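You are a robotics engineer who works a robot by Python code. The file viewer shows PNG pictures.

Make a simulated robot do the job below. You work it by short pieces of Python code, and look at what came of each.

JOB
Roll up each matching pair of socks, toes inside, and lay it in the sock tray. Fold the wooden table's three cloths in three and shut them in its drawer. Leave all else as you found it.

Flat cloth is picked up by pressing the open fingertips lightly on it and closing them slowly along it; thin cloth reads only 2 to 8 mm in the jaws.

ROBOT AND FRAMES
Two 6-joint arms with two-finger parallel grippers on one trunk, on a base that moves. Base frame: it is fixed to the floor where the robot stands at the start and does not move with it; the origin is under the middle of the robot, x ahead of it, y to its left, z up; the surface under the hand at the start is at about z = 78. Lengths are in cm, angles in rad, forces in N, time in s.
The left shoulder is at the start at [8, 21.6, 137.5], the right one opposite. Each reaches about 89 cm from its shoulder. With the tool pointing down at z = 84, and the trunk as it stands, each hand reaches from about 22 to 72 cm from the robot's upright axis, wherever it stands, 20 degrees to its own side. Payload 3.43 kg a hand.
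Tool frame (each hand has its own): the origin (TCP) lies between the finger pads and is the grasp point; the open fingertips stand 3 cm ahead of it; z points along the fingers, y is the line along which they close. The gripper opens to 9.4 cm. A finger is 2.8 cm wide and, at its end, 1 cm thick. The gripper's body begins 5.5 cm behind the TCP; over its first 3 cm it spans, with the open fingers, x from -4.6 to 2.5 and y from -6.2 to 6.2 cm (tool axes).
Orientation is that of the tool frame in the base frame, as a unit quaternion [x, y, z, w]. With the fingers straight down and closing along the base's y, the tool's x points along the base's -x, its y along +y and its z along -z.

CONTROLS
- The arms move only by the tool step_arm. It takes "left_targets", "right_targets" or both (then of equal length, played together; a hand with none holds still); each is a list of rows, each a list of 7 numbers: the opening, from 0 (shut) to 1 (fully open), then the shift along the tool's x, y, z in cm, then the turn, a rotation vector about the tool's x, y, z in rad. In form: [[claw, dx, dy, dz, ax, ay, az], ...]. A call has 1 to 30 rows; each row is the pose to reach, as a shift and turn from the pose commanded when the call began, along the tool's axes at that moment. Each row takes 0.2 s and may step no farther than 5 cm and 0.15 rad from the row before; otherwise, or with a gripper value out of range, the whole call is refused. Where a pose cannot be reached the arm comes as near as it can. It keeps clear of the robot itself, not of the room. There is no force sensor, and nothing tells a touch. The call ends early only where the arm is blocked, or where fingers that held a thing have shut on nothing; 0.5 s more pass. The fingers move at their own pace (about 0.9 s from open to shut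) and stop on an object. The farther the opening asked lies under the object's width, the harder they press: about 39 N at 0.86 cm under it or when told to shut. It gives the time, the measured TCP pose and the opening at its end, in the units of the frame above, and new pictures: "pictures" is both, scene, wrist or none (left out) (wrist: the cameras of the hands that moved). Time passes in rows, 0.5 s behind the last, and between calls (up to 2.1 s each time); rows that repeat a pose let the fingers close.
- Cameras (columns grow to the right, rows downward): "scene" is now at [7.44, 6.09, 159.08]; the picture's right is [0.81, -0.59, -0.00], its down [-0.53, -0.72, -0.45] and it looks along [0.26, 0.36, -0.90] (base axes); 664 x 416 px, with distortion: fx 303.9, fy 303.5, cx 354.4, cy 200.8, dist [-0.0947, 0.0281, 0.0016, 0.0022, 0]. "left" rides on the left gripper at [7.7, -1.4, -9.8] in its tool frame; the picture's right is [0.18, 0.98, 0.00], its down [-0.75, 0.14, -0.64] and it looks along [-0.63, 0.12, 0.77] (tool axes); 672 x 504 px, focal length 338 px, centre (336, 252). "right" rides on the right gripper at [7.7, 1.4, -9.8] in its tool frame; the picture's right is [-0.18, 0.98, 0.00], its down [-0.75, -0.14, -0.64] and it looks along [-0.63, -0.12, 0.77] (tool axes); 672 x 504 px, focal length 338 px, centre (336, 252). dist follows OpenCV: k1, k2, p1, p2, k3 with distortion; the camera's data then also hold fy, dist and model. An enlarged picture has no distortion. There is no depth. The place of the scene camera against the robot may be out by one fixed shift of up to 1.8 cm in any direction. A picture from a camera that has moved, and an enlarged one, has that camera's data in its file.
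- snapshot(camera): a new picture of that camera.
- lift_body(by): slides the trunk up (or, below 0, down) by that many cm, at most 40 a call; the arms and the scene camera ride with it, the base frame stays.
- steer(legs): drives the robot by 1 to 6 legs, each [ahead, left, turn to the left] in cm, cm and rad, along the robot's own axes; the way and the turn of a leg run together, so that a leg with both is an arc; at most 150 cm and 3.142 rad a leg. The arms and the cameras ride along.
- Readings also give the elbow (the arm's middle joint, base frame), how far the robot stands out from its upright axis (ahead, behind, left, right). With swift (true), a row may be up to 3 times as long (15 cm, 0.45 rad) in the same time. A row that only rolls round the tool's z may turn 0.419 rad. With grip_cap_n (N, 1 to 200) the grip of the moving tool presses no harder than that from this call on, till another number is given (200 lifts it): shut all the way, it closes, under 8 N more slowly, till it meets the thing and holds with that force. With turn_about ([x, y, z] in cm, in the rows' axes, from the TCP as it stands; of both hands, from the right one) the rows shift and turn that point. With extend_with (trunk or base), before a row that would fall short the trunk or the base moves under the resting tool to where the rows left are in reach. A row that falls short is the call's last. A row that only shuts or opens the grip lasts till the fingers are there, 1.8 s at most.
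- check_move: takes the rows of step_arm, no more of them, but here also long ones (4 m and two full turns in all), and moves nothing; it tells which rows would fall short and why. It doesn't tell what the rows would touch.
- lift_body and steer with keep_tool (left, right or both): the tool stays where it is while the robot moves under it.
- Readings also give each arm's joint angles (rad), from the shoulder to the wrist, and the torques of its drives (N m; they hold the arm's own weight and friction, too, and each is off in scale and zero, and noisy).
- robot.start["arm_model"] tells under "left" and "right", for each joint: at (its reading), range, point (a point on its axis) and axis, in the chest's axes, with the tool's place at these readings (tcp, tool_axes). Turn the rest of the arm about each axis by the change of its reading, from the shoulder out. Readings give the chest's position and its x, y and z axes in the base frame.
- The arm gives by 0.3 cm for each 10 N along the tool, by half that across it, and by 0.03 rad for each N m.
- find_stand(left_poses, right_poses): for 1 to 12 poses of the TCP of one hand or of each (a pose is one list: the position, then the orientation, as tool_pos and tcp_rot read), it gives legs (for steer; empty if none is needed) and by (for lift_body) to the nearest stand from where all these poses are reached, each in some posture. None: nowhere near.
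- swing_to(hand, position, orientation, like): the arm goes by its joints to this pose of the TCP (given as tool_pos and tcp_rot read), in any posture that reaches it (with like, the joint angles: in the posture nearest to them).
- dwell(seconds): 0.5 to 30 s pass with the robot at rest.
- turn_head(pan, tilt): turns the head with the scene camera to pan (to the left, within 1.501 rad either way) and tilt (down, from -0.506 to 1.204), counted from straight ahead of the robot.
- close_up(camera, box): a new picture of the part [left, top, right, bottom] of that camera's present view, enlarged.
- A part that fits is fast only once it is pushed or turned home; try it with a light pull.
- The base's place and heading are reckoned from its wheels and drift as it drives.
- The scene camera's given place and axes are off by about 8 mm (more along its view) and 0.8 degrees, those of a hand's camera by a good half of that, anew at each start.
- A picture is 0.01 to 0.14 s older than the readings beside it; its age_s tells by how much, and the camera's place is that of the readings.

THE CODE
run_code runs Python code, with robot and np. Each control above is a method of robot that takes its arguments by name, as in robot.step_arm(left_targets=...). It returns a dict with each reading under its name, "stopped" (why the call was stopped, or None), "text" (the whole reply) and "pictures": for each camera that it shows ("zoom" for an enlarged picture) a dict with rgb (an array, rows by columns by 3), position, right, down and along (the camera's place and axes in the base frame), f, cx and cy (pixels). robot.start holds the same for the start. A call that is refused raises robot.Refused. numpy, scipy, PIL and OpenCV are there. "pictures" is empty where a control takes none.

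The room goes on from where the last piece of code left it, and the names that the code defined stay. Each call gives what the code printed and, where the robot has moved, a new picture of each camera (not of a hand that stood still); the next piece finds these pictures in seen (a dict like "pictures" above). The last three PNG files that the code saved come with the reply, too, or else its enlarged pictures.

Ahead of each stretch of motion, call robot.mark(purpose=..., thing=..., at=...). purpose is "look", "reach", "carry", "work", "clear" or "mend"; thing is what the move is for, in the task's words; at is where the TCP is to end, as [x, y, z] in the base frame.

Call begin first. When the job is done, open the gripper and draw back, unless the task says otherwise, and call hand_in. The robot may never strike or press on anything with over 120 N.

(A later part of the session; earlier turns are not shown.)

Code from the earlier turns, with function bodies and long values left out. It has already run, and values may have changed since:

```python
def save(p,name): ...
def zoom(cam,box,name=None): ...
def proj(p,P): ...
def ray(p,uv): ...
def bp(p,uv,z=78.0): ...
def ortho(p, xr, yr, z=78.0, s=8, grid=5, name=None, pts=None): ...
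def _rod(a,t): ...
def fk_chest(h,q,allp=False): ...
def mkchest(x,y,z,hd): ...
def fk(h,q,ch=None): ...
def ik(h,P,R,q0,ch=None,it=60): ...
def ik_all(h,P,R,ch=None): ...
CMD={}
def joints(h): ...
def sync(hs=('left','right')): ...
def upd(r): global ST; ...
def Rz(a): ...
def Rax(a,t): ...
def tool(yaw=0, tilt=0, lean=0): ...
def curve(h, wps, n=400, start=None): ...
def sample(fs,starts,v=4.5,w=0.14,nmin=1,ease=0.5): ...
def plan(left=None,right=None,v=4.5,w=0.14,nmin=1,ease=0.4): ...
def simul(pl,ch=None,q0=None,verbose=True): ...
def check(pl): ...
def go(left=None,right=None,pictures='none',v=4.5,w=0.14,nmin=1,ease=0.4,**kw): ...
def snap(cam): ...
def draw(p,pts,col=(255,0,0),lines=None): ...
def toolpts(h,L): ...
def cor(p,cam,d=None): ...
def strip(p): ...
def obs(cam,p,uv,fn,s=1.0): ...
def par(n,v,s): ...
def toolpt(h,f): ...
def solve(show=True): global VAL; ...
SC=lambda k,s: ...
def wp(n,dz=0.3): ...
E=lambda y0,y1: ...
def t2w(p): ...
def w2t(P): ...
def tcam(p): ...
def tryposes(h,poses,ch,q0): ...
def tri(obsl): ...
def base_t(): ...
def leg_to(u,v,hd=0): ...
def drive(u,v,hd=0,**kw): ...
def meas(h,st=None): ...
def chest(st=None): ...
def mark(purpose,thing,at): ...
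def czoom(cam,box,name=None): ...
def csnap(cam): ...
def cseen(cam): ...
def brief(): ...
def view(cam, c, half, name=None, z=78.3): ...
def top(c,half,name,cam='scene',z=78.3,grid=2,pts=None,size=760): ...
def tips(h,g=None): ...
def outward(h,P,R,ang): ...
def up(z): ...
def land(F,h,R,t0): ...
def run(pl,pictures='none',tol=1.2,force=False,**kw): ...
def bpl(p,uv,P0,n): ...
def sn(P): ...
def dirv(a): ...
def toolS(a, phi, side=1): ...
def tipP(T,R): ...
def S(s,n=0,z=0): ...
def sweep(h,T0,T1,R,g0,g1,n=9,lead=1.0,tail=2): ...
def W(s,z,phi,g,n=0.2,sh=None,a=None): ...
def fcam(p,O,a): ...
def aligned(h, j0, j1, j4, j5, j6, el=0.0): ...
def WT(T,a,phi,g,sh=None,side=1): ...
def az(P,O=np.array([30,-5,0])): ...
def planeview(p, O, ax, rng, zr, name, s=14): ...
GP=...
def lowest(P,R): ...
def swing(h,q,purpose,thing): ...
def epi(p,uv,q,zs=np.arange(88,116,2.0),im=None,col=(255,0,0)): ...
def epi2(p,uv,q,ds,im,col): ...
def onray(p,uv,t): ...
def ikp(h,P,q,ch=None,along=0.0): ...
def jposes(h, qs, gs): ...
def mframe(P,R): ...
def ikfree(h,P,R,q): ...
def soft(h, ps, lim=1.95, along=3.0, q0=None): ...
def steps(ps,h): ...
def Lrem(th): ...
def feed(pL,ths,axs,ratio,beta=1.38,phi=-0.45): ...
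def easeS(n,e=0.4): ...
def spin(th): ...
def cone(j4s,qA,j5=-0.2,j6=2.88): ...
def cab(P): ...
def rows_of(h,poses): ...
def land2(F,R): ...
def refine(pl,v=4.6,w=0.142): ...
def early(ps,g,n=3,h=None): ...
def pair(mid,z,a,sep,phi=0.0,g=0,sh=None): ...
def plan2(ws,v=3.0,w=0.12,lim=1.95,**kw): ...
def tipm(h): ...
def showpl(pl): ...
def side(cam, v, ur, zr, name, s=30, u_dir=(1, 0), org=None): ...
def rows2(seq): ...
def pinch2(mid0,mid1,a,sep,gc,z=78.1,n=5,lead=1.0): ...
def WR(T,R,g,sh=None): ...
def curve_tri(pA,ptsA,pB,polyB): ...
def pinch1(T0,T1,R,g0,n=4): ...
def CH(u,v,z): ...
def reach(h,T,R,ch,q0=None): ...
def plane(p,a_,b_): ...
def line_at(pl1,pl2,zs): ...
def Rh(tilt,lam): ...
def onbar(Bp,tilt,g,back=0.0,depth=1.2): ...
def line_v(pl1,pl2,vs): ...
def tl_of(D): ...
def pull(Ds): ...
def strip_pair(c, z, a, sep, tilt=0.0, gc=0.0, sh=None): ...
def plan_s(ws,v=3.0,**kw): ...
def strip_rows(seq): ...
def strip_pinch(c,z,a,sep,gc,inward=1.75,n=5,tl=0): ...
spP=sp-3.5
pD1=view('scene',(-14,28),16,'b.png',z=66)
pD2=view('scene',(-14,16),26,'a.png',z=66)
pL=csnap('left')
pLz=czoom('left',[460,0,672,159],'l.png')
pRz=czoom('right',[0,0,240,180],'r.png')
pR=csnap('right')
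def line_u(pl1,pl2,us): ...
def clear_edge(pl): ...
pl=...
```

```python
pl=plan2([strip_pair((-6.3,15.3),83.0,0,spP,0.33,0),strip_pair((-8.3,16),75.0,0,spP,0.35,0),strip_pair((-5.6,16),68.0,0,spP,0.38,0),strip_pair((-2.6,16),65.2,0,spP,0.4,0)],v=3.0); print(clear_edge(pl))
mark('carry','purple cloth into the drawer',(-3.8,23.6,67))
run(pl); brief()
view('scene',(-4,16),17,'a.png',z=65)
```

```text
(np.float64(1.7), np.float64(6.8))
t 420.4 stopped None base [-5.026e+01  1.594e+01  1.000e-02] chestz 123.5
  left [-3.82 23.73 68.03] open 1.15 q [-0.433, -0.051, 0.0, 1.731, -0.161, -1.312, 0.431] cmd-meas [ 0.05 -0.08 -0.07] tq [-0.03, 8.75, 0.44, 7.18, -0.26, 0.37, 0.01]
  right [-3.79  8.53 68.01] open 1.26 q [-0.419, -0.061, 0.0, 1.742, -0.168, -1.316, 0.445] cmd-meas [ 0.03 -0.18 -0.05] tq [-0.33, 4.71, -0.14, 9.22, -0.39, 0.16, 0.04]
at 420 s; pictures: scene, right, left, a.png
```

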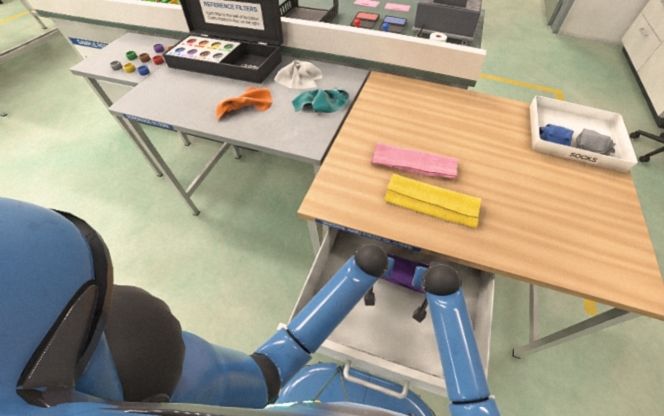

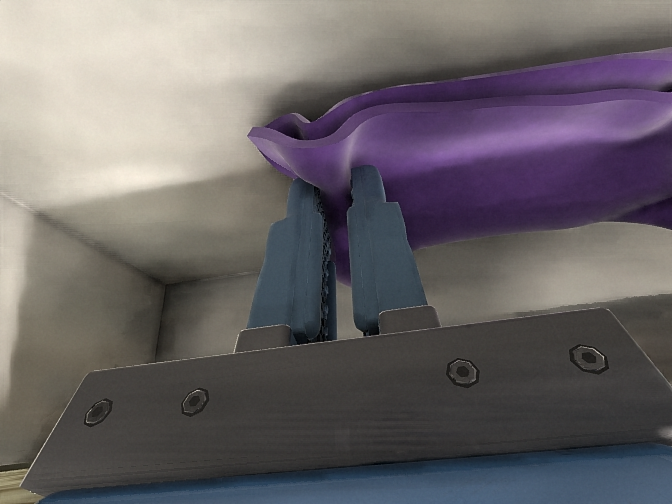

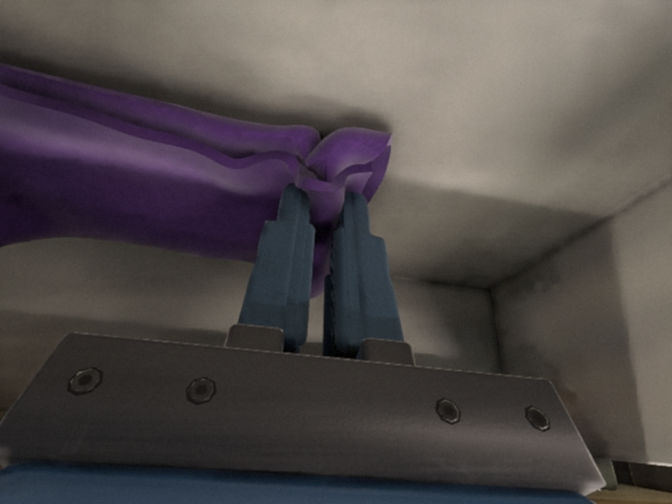

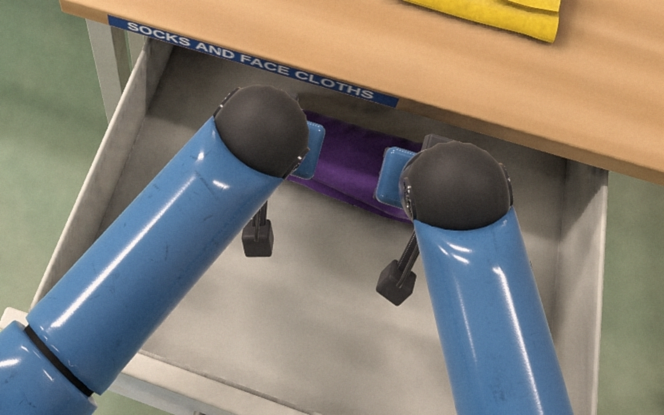

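```python
pL2=csnap('left'); pR2=csnap('right')
print(line_u(plane(pL2,(492,288),(670,179)),plane(pLz,(200,372),(465,0)),(0,6)))
print(line_u(plane(pR2,(165,283),(2,193)),plane(pRz,(480,252),(320,5)),(0,6)))
print(bpl(pL2,[(492,288),(670,179)],(0,38.4,0),(0,1,0)).round(2), bpl(pR2,[(165,283),(2,193)],(0,-6.5,0),(0,1,0)).round(2))
```

```text
[array([ 0.  , 38.3 , 62.95]), array([ 6.  , 38.48, 62.8 ])]
[array([ 0.  , -6.36, 63.05]), array([ 6.  , -6.31, 63.  ])]
[[ 7.51 38.4  62.84]
 [-5.95 38.4  62.91]] [[ 7.34 -6.5  62.85]
 [-4.54 -6.5  63.03]]
at 420 s; pictures: none, as the robot has not moved
```

```python
def strip_release(c,z,a,sep,tl,g0=1.3,g1=5.6,out=1.95,n=5):
    seq=[(c,z+0.45,a,sep,tl,0),(c,z,a,sep,tl,0)]
    for k in range(1,n+2):
        f=np.clip((k-0.8)/(n+0.2),0,1); seq.append((c,z,a,sep+2*out*f,tl,g0+(g1-g0)*min(1,k/n)))
    return strip_rows(seq)
mark('carry','purple cloth into the drawer',(-3.8,25.5,67))
run(strip_release((-2.6,16),64.25,0,spP,0.4)); brief()
czoom('left',[130,60,510,345],'l.png'); czoom('right',[160,60,540,345],'r.png')
```

```text
t 422.8 stopped None base [-5.026e+01  1.594e+01  1.000e-02] chestz 123.5
  left [-3.81 25.7  67.15] open 5.62 q [-0.379, -0.072, 0.0, 1.724, -0.141, -1.279, 0.379] cmd-meas [ 0.05 -0.1  -0.14] tq [0.38, 7.06, 0.37, 6.18, -0.37, 0.26, -0.07]
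  right [-3.78  6.57 67.11] open 5.65 q [-0.363, -0.082, 0.0, 1.735, -0.147, -1.279, 0.393] cmd-meas [ 0.01 -0.17 -0.1 ] tq [-0.14, 4.18, -0.29, 8.81, -0.44, 0.06, 0.02]
at 423 s; pictures: scene, right, left, l.png, r.png
```

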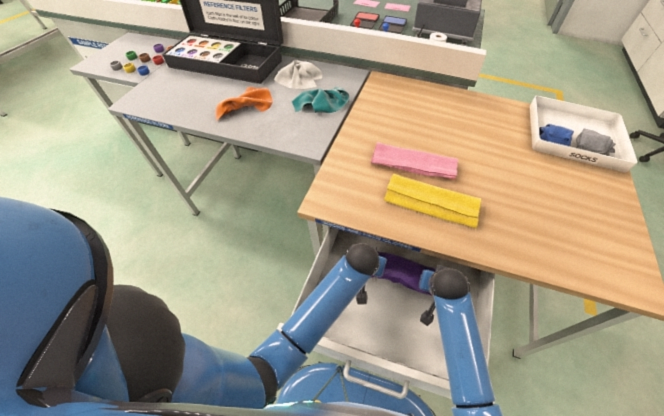

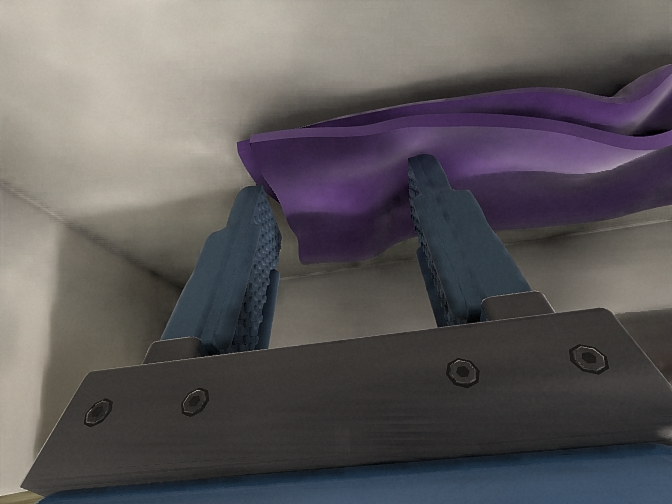

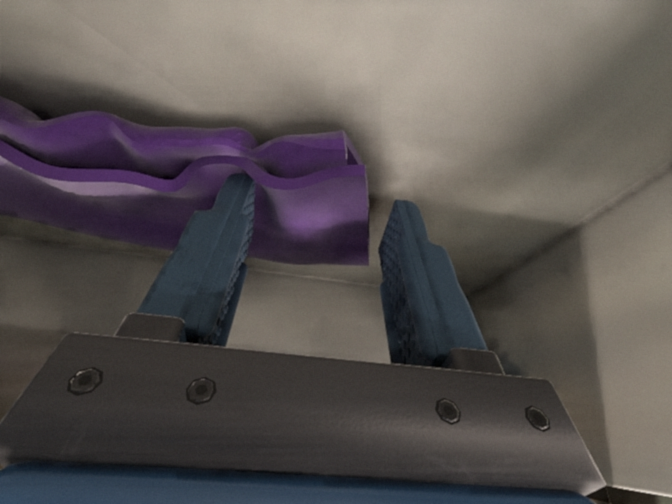

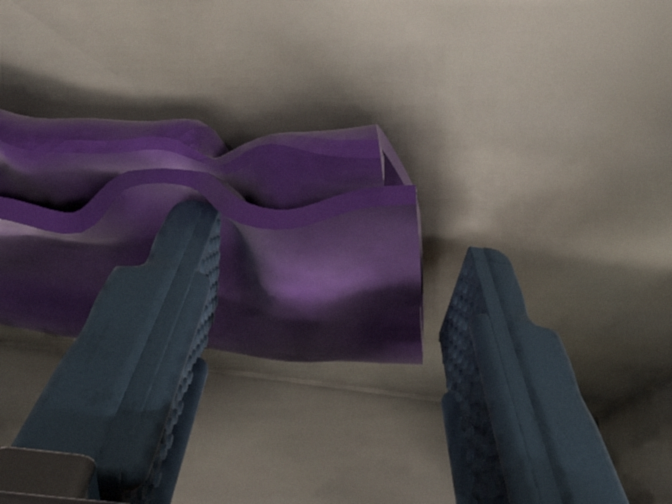

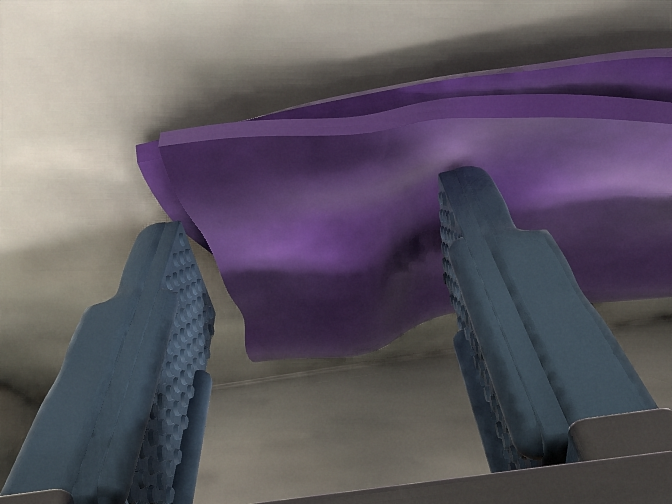

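```python
s1=spP+3.9
mark('work','purple cloth: smooth it',(-3.8,27.5,67))
run(strip_rows([((-2.6,16),64.15,0,s1+x,0.4,5.6) for x in (0.8,1.9,3.0,3.8)]+[((-2.75,16),64.9,0,s1+4.0,0.4,5.6)]))
pl=plan2([strip_pair((-4.6,16),68.5,0,s1+3,0.38,5.4),strip_pair((-7.0,15.8),74.0,0,s1+2,0.35,5.2)],v=2.8); print(clear_edge(pl))
mark('clear','purple cloth',(-8,26.4,77))
run(pl); brief()
top((-3,16),17,'t1.png',z=64.2,grid=2)
```

```text
(np.float64(2.5), np.float64(8.2))
t 425.9 stopped None base [-5.027e+01  1.594e+01  1.000e-02] chestz 123.5
  left [-8.05 26.5  76.88] open 5.33 q [-0.394, -0.127, 0.0, 2.101, -0.126, -1.646, 0.351] cmd-meas [ 0.02 -0.1  -0.06] tq [-0.15, 6.89, 0.38, 6.53, -0.12, 0.31, -0.01]
  right [-8.06  5.4  76.88] open 5.26 q [-0.372, -0.147, 0.0, 2.119, -0.134, -1.641, 0.354] cmd-meas [ 0.03 -0.2  -0.06] tq [0.22, 3.59, 0.01, 8.78, -0.16, 0.34, -0.03]
at 426 s; pictures: scene, right, left, t1.png
```

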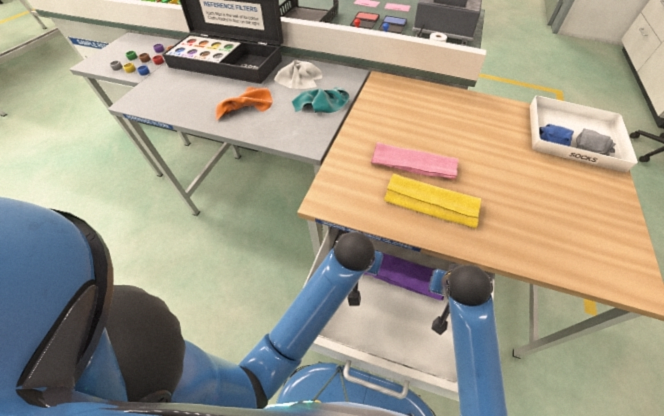

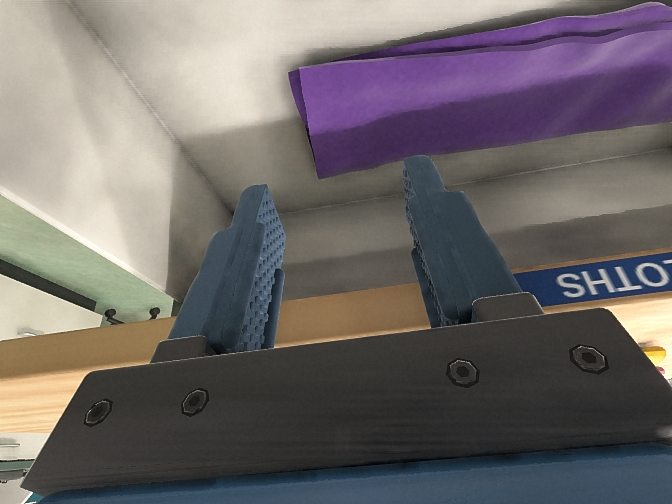

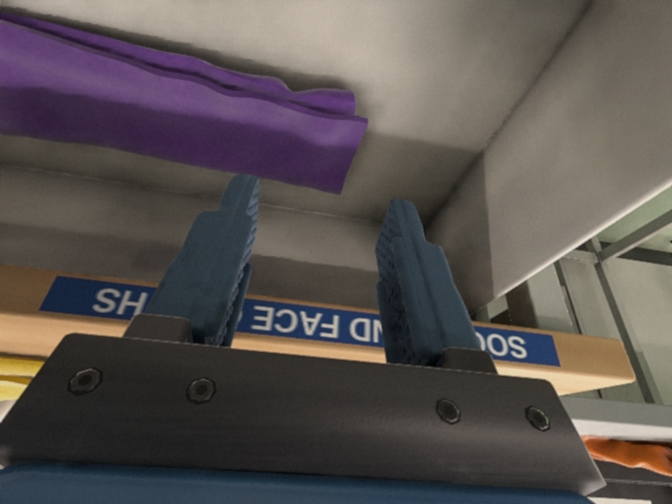

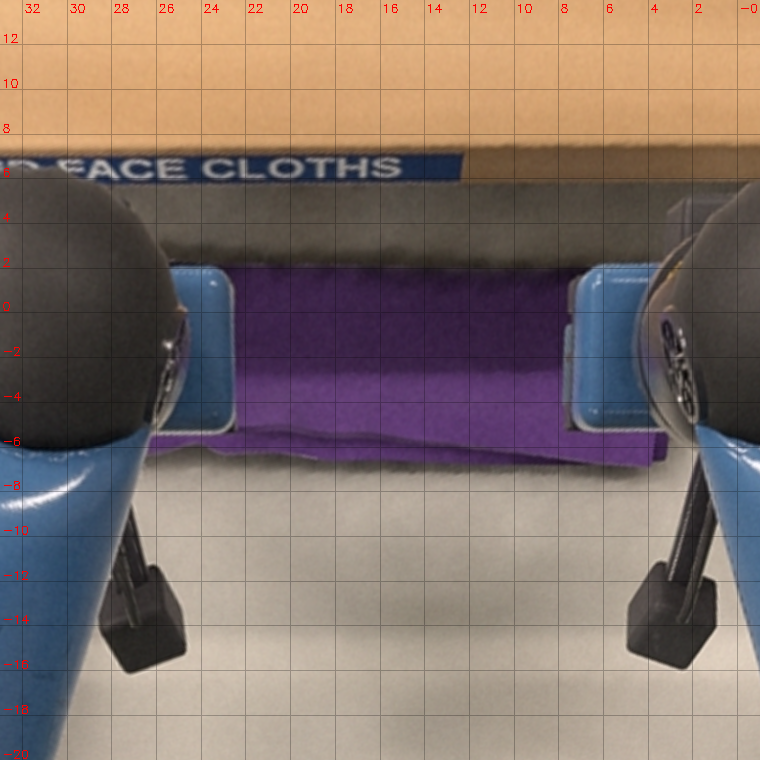

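```python
top((21,17),19,'t1.png',z=79.3,grid=2); view('scene',(15,13),10,'a.png',z=79.3); top((-3,16),15,'t2.png',cam='left',z=64.2,grid=2)
```

```text
at 426 s; pictures: t1.png, a.png, t2.png
```

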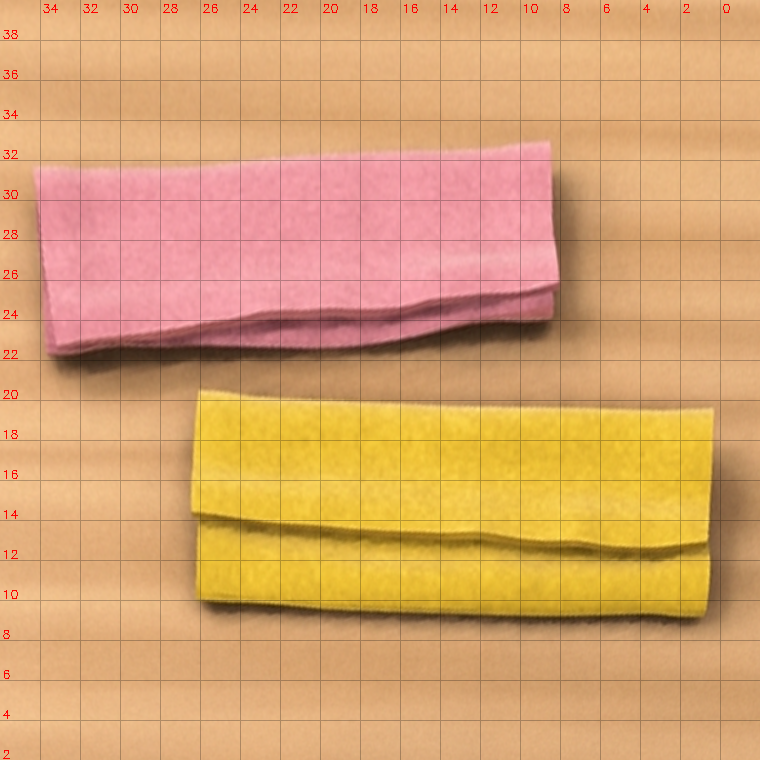

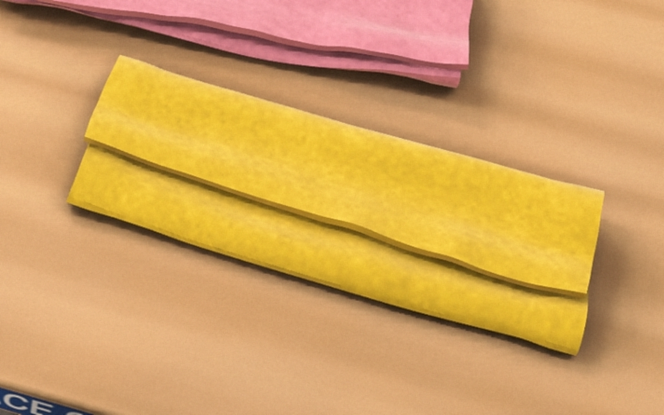

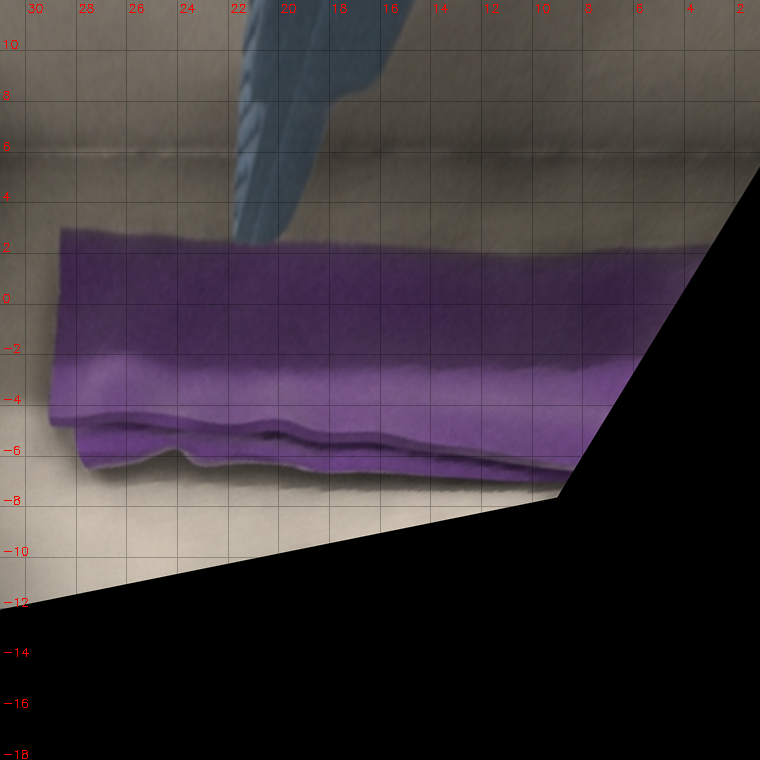

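```python
aY=-0.06; cY=np.array([15.95,13.42]); sp=18.8
pl=plan2([strip_pair((-6.5,15.5),80.5,0,20,0.3,5.2),strip_pair((3,14.5),84.5,-0.02,19.4,0.22,5.2),strip_pair(cY-[1.5,0],83.0,aY,sp,0.03,5.2),strip_pair(cY,80.3,aY,sp,0,5.2)],v=3.8)
for z in (79.5,79.0):
    w=strip_pair(cY,z,aY,sp,0,5.2); pl['left'].append(w[0]); pl['right'].append(w[1])
showpl(pl); print(clear_edge(pl))
```

```text
left rows 15 ik err 0.01 max dq 0.22 end [-0.26  0.82  0.    0.89  0.   -1.72  0.19]
right rows 15 ik err 0.01 max dq 0.20 end [-0.15  0.72  0.    1.09  0.   -1.81  0.22]
0  l T[-7.  26.2 76.1] ax[0.33 0.  ] g5.2 | r T[-7.   5.3 76. ] ax[0.33 0.  ] g5.2 | sep 20.8
1  l T[-6.8 25.9 78.4] ax[0.32 0.  ] g5.2 | r T[-6.8  5.4 78.2] ax[0.32 0.  ] g5.2 | sep 20.4
2  l T[-6.5 25.5 80.3] ax[0.3 0. ] g5.2 | r T[-6.6  5.5 80.2] ax[0.3 0. ] g5.2 | sep 20.0
3  l T[-5.4 25.2 81.9] ax[ 0.3  -0.01] g5.2 | r T[-5.6  5.4 81.7] ax[0.3 0. ] g5.2 | sep 19.7
4  l T[-2.7 24.8 83.2] ax[ 0.32 -0.02] g5.2 | r T[-3.1  5.3 83.2] ax[0.33 0.02] g5.2 | sep 19.6
5  l T[ 0.7 24.5 84.2] ax[ 0.32 -0.03] g5.2 | r T[ 0.2  5.  84.2] ax[0.33 0.02] g5.2 | sep 19.5
6  l T[ 3.8 24.1 84.5] ax[ 0.29 -0.03] g5.2 | r T[ 3.2  4.8 84.5] ax[0.31 0.02] g5.2 | sep 19.4
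7  l T[ 6.9 23.7 84.4] ax[ 0.24 -0.03] g5.2 | r T[ 6.1  4.5 84.4] ax[0.27 0.02] g5.2 | sep 19.2
8  l T[ 9.9 23.3 84.1] ax[ 0.15 -0.01] g5.2 | r T[ 9.1  4.3 84.1] ax[0.21 0.01] g5.2 | sep 19.0
9  l T[12.6 23.  83.7] ax[ 0.08 -0.  ] g5.2 | r T[11.6  4.1 83.7] ax[0.13 0.01] g5.2 | sep 18.9
10  l T[14.5 22.8 83.2] ax[ 0.04 -0.  ] g5.2 | r T[13.5  4.  83.2] ax[ 0.04 -0.  ] g5.2 | sep 18.8
11  l T[15.8 22.8 82.1] ax[ 0.02 -0.  ] g5.2 | r T[14.7  4.  82.1] ax[ 0.02 -0.  ] g5.2 | sep 18.8
12  l T[16.5 22.8 80.3] ax[-0.  0.] g5.2 | r T[15.4  4.  80.3] ax[-0.  0.] g5.2 | sep 18.8
13  l T[16.5 22.8 79.5] ax[0. 0.] g5.2 | r T[15.4  4.  79.5] ax[0. 0.] g5.2 | sep 18.8
14  l T[16.5 22.8 79. ] ax[0. 0.] g5.2 | r T[15.4  4.  79. ] ax[0. 0.] g5.2 | sep 18.8
every row is in reach
every row is in reach
(np.float64(1.0), np.float64(10.6))
at 426 s; pictures: scene
```

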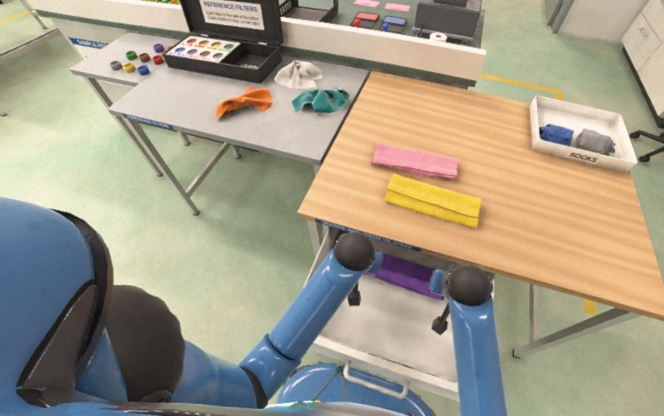

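```python
mark('reach','yellow cloth, both ends',pl['left'][-1][0])
run(pl); brief()
top((15,13),15,'t1.png',z=79.3,grid=1); czoom('left',[130,60,510,345],'l.png'); czoom('right',[160,60,540,345],'r.png')
```

```text
t 429.7 stopped None base [-5.026e+01  1.594e+01  1.000e-02] chestz 123.5
  left [16.5  22.83 82.13] open 4.25 q [-0.255, 0.824, 0.0, 0.895, 0.007, -1.721, 0.183] cmd-meas [ 0.02 -0.03 -0.13] tq [1.16, 19.68, 0.37, 5.41, -0.29, -0.2, -0.09]
  right [15.42  4.22 82.2 ] open 5.15 q [-0.155, 0.719, 0.0, 1.094, 0.0, -1.81, 0.225] cmd-meas [-0.03 -0.18 -0.2 ] tq [0.36, 12.22, -0.34, 7.69, -0.15, -0.14, 0.03]
at 430 s; pictures: scene, right, left, t1.png, l.png, r.png
```

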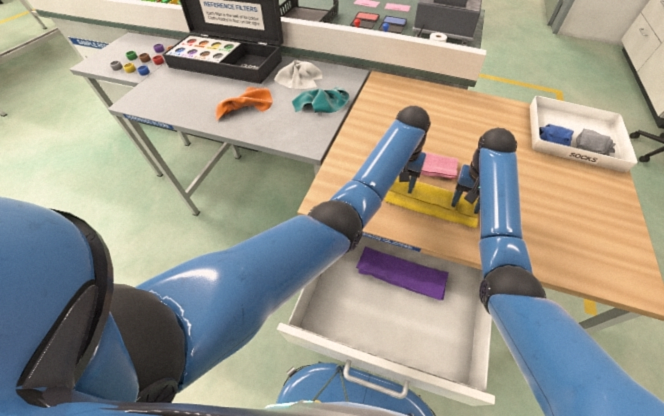

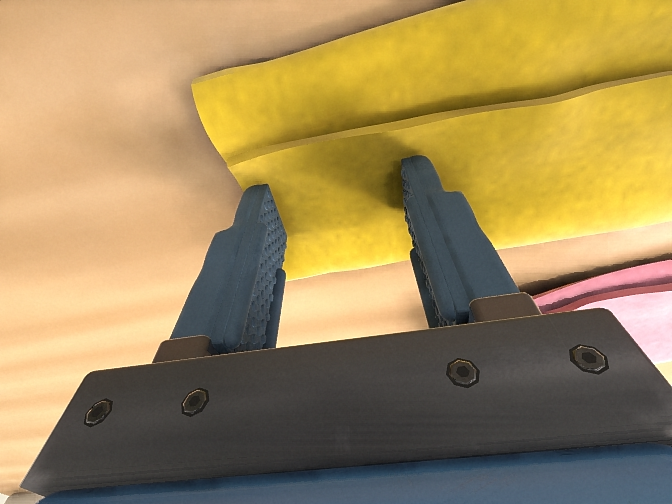

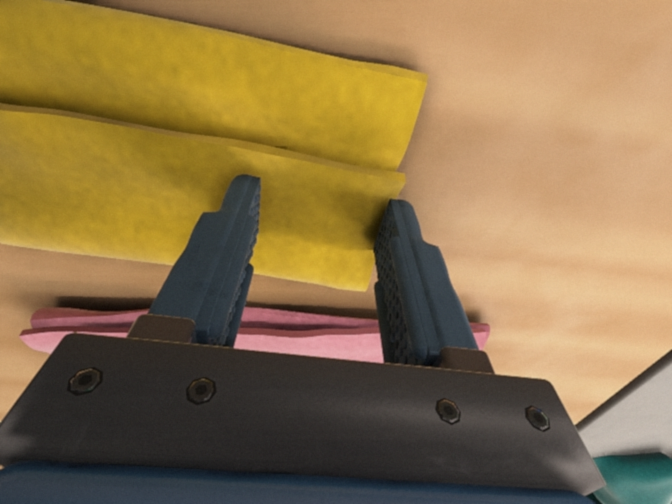

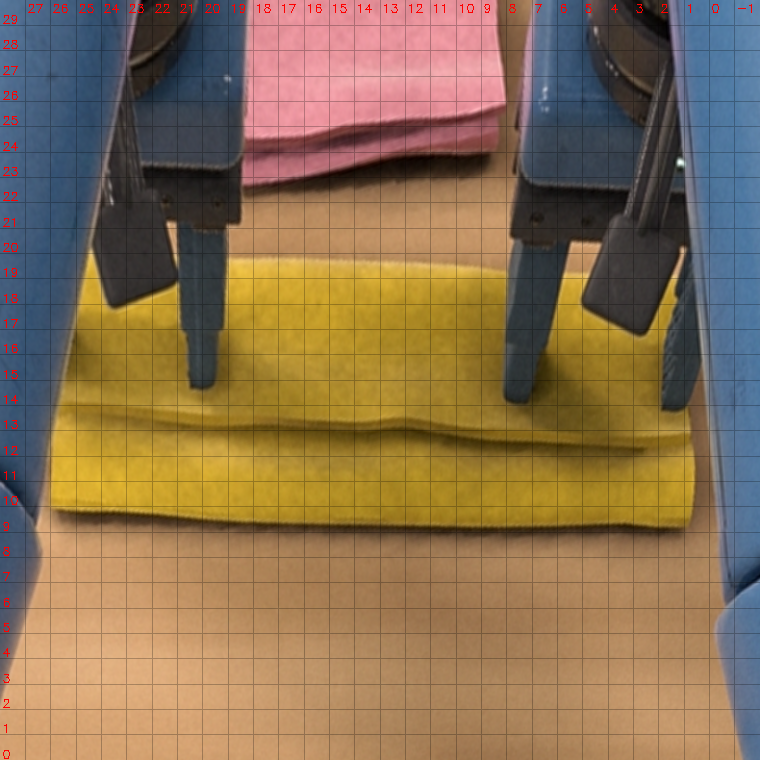

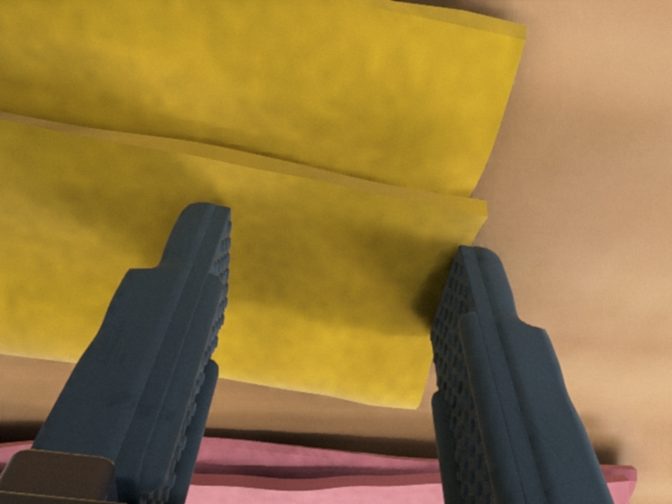

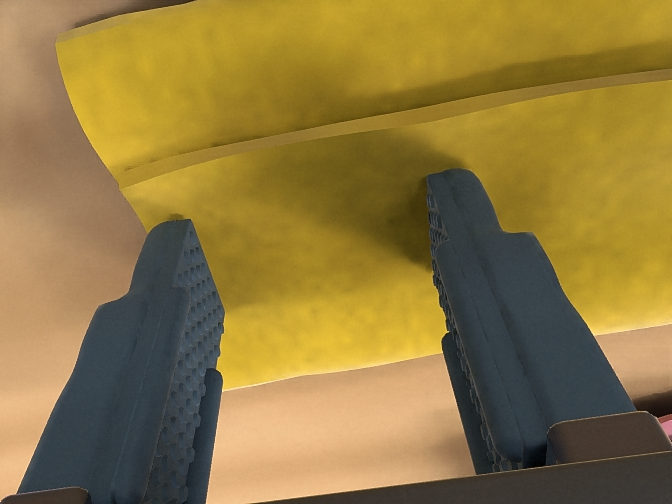

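```python
TLy=tipP(np.zeros(3),tool(aY))*0+CMD['left'][0]+3*CMD['left'][1][:,2]; TRy=CMD['right'][0]+3*CMD['right'][1][:,2]; Ry=tool(aY); dY=dirv(aY); g=5.2/9.4
fs=[0.12,0.35,0.62,0.86,1.0]
pl={'left':[WR(TLy-dY*3.4*f+up(0.06),Ry,g) for f in fs],'right':[WR(TRy-dY*2.7*f+up(0.1),Ry,g) for f in fs]}
mark('work','yellow cloth: even out its top flap',pl['left'][-1][0])
run(pl); brief()
top((15,13),15,'t1.png',z=79.3,grid=1); czoom('left',[130,60,510,345],'l.png'); czoom('right',[160,60,540,345],'r.png')
```

```text
t 431.2 stopped None base [-5.027e+01  1.594e+01  1.000e-02] chestz 123.5
  left [13.15 23.1  82.15] open 5.15 q [-0.265, 0.696, 0.0, 1.134, 0.005, -1.833, 0.195] cmd-meas [-0.03 -0.09 -0.09] tq [-0.06, 18.85, 0.39, 5.49, 0.05, -0.22, -0.09]
  right [12.76  4.38 82.27] open 5.15 q [-0.166, 0.632, 0.0, 1.255, -0.002, -1.883, 0.234] cmd-meas [-0.07 -0.19 -0.17] tq [-0.06, 11.41, -0.36, 7.87, 0.2, -0.43, -0.01]
at 431 s; pictures: scene, right, left, t1.png, l.png, r.png
```

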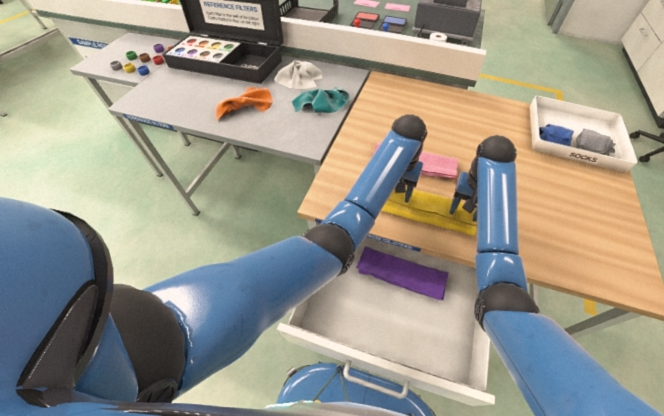

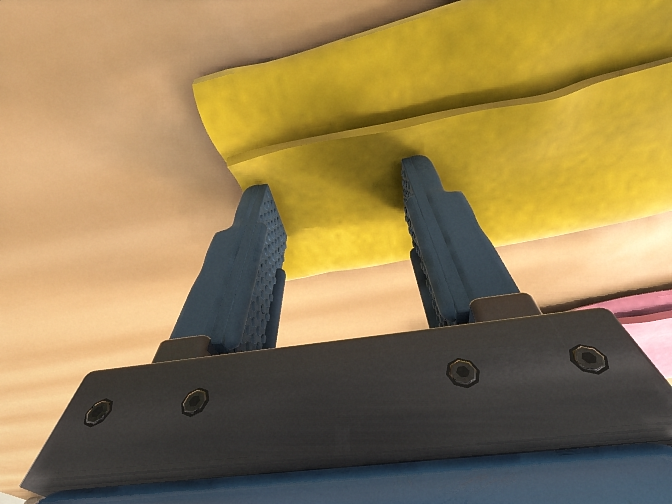

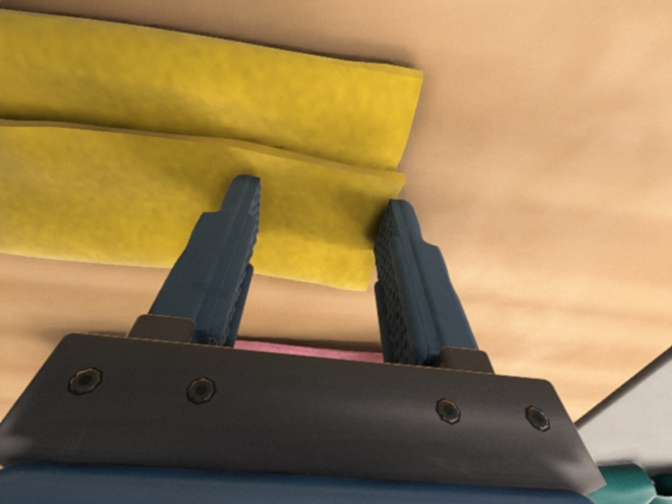

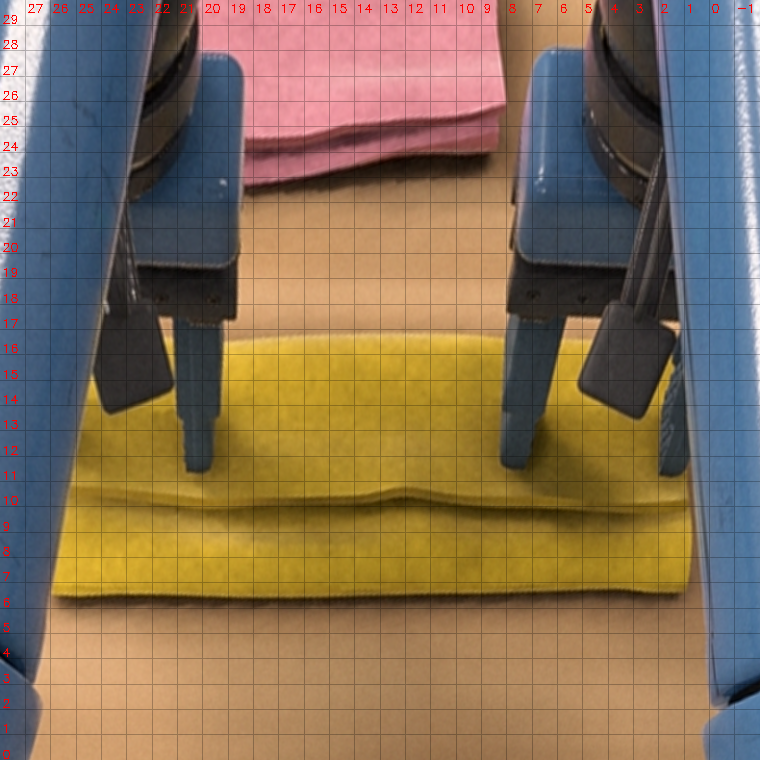

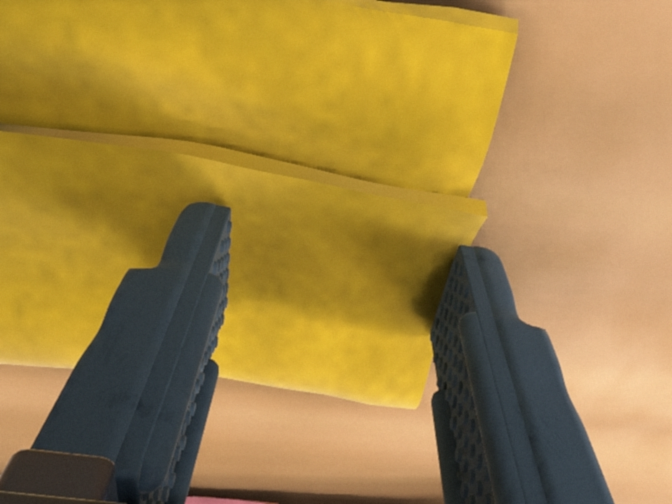

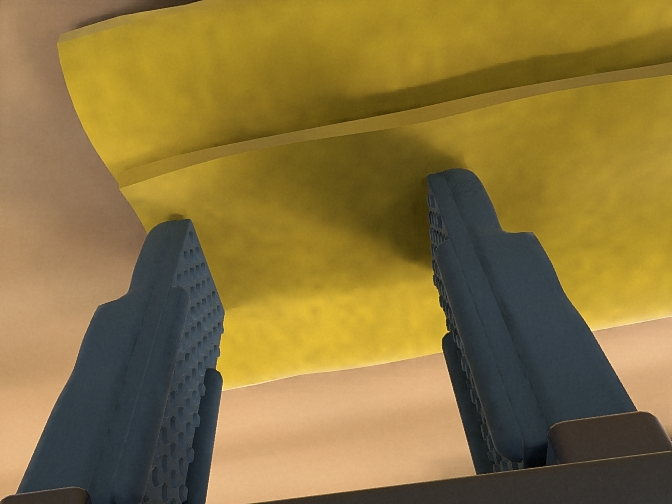

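```python
g=4.0/9.4
ws=[(WR((13.0,23.6,81.8),tool(-0.45),4.8/9.4),WR((12.6,3.7,81.8),tool(0.35),4.8/9.4)),pair((12.0,13.6),82.6,-0.02,21.8,0,g)]
pl=plan2(ws,v=2.5,w=0.14); 
pl={h:[(P,R,gg) for P,R,gg in ps] for h,ps in pl.items()}; showpl(pl)
```

```text
left rows 14 ik err 0.01 max dq 0.13 end [-0.25  0.68  0.    1.28  0.   -1.95 -1.36]
right rows 14 ik err 0.01 max dq 0.14 end [-0.14  0.56  0.    1.48 -0.   -1.95 -1.4 ]
0  l T[13.1 23.1 79.7] ax[0. 0.] g5.1 | r T[12.7  4.1 79.8] ax[0. 0.] g5.1 | sep 19.0
1  l T[13.1 23.3 80.5] ax[0. 0.] g5.0 | r T[12.7  4.  80.6] ax[0. 0.] g5.0 | sep 19.3
2  l T[13.  23.4 81.3] ax[0. 0.] g4.9 | r T[12.6  3.8 81.3] ax[0. 0.] g4.9 | sep 19.6
3  l T[13.  23.6 81.8] ax[0. 0.] g4.8 | r T[12.6  3.7 81.8] ax[0.01 0.  ] g4.8 | sep 19.9
4  l T[13.  23.7 82. ] ax[0. 0.] g4.7 | r T[12.6  3.6 82. ] ax[0.02 0.  ] g4.7 | sep 20.2
5  l T[12.9 23.9 82.1] ax[0. 0.] g4.6 | r T[12.5  3.4 82.1] ax[0.03 0.01] g4.6 | sep 20.4
6  l T[12.8 24.  82.3] ax[0. 0.] g4.5 | r T[12.4  3.3 82.3] ax[0.05 0.01] g4.5 | sep 20.7
7  l T[12.7 24.1 82.4] ax[0. 0.] g4.4 | r T[12.3  3.2 82.4] ax[0.05 0.01] g4.4 | sep 20.9
8  l T[12.6 24.2 82.5] ax[0. 0.] g4.4 | r T[12.3  3.1 82.5] ax[0.06 0.01] g4.4 | sep 21.2
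9  l T[12.6 24.3 82.5] ax[0. 0.] g4.3 | r T[12.2  3.  82.5] ax[0.07 0.01] g4.3 | sep 21.3
10  l T[12.5 24.4 82.6] ax[0. 0.] g4.2 | r T[12.1  2.9 82.6] ax[0.08 0.01] g4.2 | sep 21.5
11  l T[12.4 24.4 82.6] ax[0. 0.] g4.1 | r T[12.   2.8 82.6] ax[0.08 0.01] g4.1 | sep 21.6
12  l T[12.3 24.5 82.6] ax[0. 0.] g4.1 | r T[11.9  2.7 82.6] ax[0.09 0.01] g4.1 | sep 21.7
13  l T[12.2 24.5 82.6] ax[ 0. -0.] g4.0 | r T[11.8  2.7 82.6] ax[0.09 0.01] g4.0 | sep 21.8
every row is in reach
every row is in reach
at 431 s; pictures: scene
```

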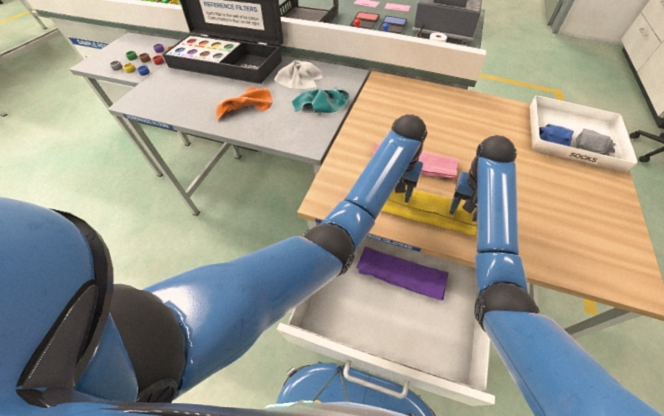

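```python
mark('mend','yellow cloth: refold in even thirds',(12.2,24.5,85))
upd(robot.lift_body(by=5.5)); sync()
pl=plan2([pair((11.9,13.6),82.3,-0.02,21.8,0,g)],v=2.5,w=0.14); simul(pl); assert 'every row' in check(pl)['text']
run(pl); brief()
side('left',26.4,(2,22),(76,85),'l.png',s=38); side('right',0.8,(2,22),(76,85),'r.png',s=38); top((12,13.5),15,'t1.png',z=79.3,grid=1)
```

```text
left rows 14 ik err 0.00 max dq 0.13 end [-0.25  0.64  0.    1.16  0.   -1.8  -1.35]
right rows 14 ik err 0.00 max dq 0.14 end [-0.14  0.58  0.    1.27 -0.   -1.85 -1.4 ]
every row is in reach
t 435.8 stopped None base [-5.027e+01  1.594e+01  1.000e-02] chestz 128.99
  left [12.16 24.52 85.3 ] open 4.18 q [-0.248, 0.639, 0.0, 1.164, -0.003, -1.801, -1.353] cmd-meas [-0.04 -0.02  0.  ] tq [0.34, 19.7, 0.41, 6.4, -0.05, 0.05, -0.02]
  right [11.68  2.75 85.33] open 3.96 q [-0.141, 0.576, 0.0, 1.276, -0.005, -1.848, -1.396] cmd-meas [ 0.   -0.05 -0.03] tq [-0.06, 12.47, -0.3, 9.01, 0.01, -0.09, 0.05]
at 436 s; pictures: scene, right, left, l.png, r.png, t1.png
```

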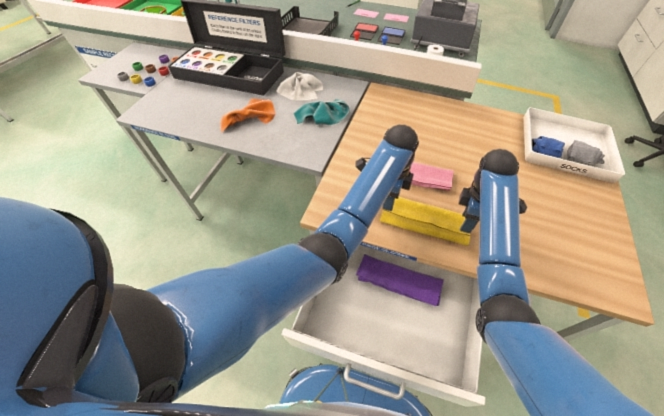

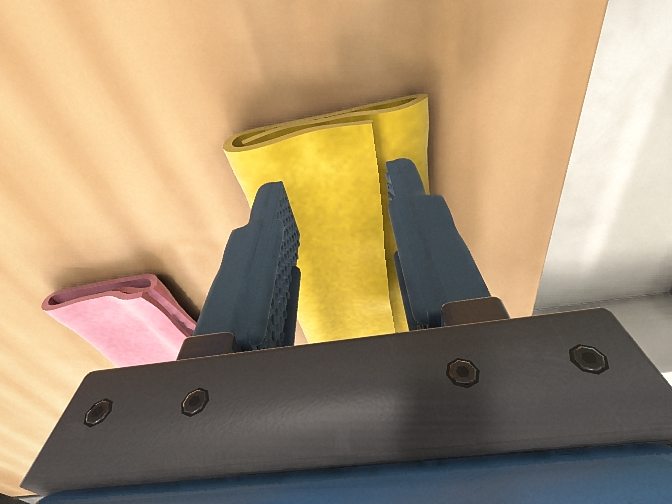

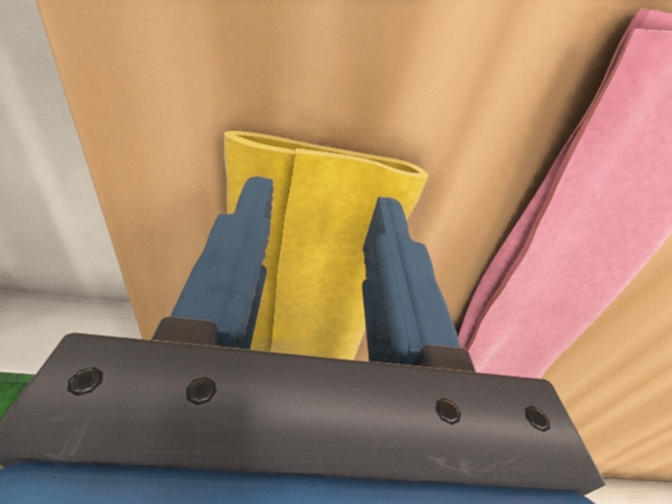

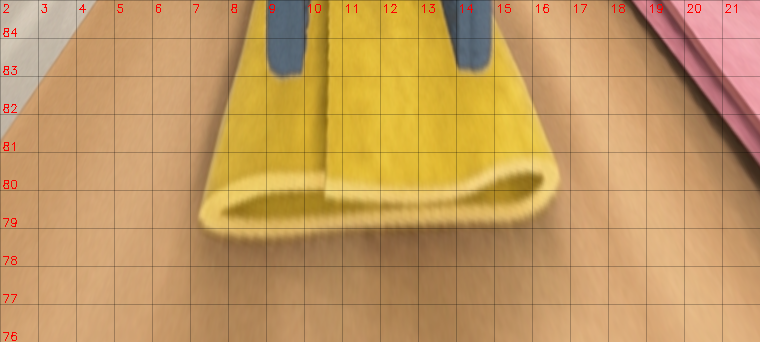

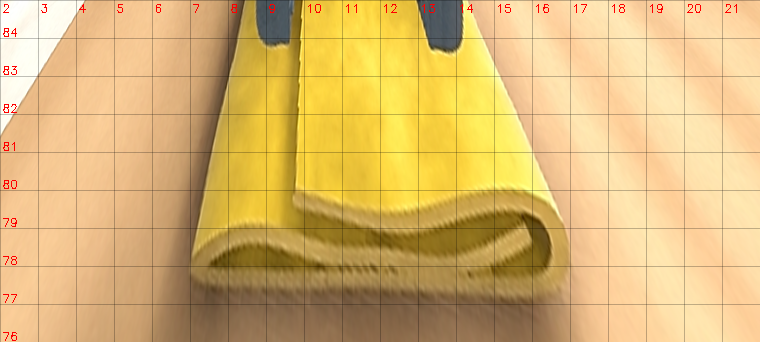

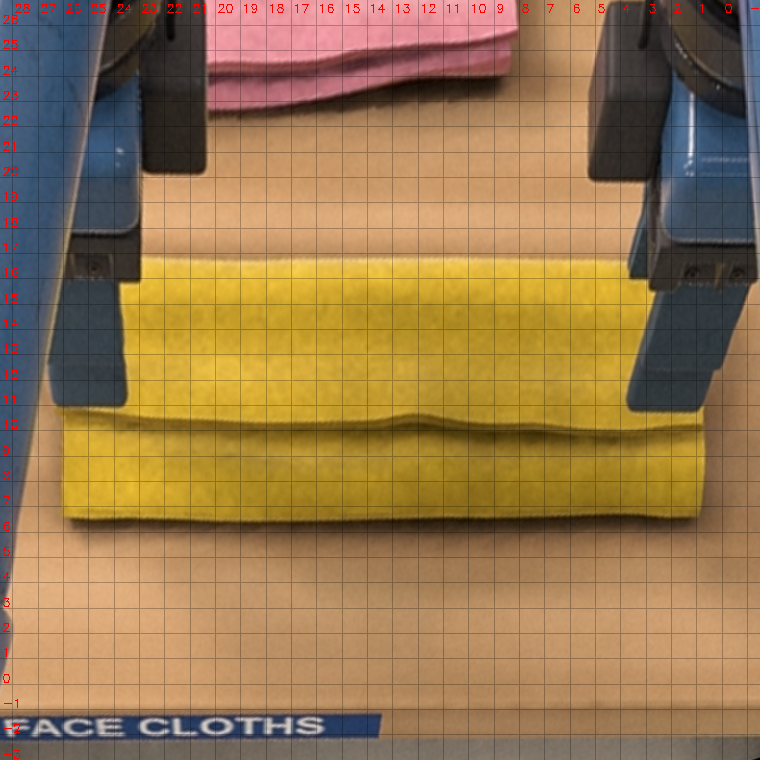

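```python
ph=-0.045; g=4.1/9.4
TL=np.array([12.15,24.35,78.95]); TR=np.array([11.4,2.7,78.98]); aL=-0.02; aR=0.02
pl={'left':[WT(TL+up(z),aL,ph,g,side=-1) for z in (2.2,1.1,0.35,0)],'right':[WT(TR+up(z),aR,ph,g) for z in (2.2,1.1,0.35,0)]}
simul(pl); mark('mend','yellow cloth: pinch the top flap',TL+up(3))
run(pl,grip_cap_n=200); brief()
czoom('left',[190,100,470,310],'l.png'); czoom('right',[200,80,480,290],'r.png')
```

```text
left rows 4 ik err 0.01 max dq 0.05 end [-0.25  0.6   0.    1.13 -0.01 -1.68 -1.35]
right rows 4 ik err 0.01 max dq 0.05 end [-0.14  0.52  0.    1.26 -0.01 -1.74 -1.44]
t 437.3 stopped None base [-5.026e+01  1.594e+01  1.000e-02] chestz 129.0
  left [12.04 24.36 82.07] open 4.07 q [-0.255, 0.597, 0.0, 1.136, -0.01, -1.686, -1.347] cmd-meas [-0.03 -0.01 -0.12] tq [0.15, 17.74, 0.36, 6.01, -0.04, 0.11, -0.05]
  right [11.26  2.74 82.11] open 3.96 q [-0.143, 0.524, 0.0, 1.262, -0.009, -1.742, -1.431] cmd-meas [ 0.01 -0.04 -0.13] tq [-0.53, 10.6, 0.08, 8.04, 0.1, -0.18, 0.01]
at 437 s; pictures: scene, right, left, l.png, r.png
```

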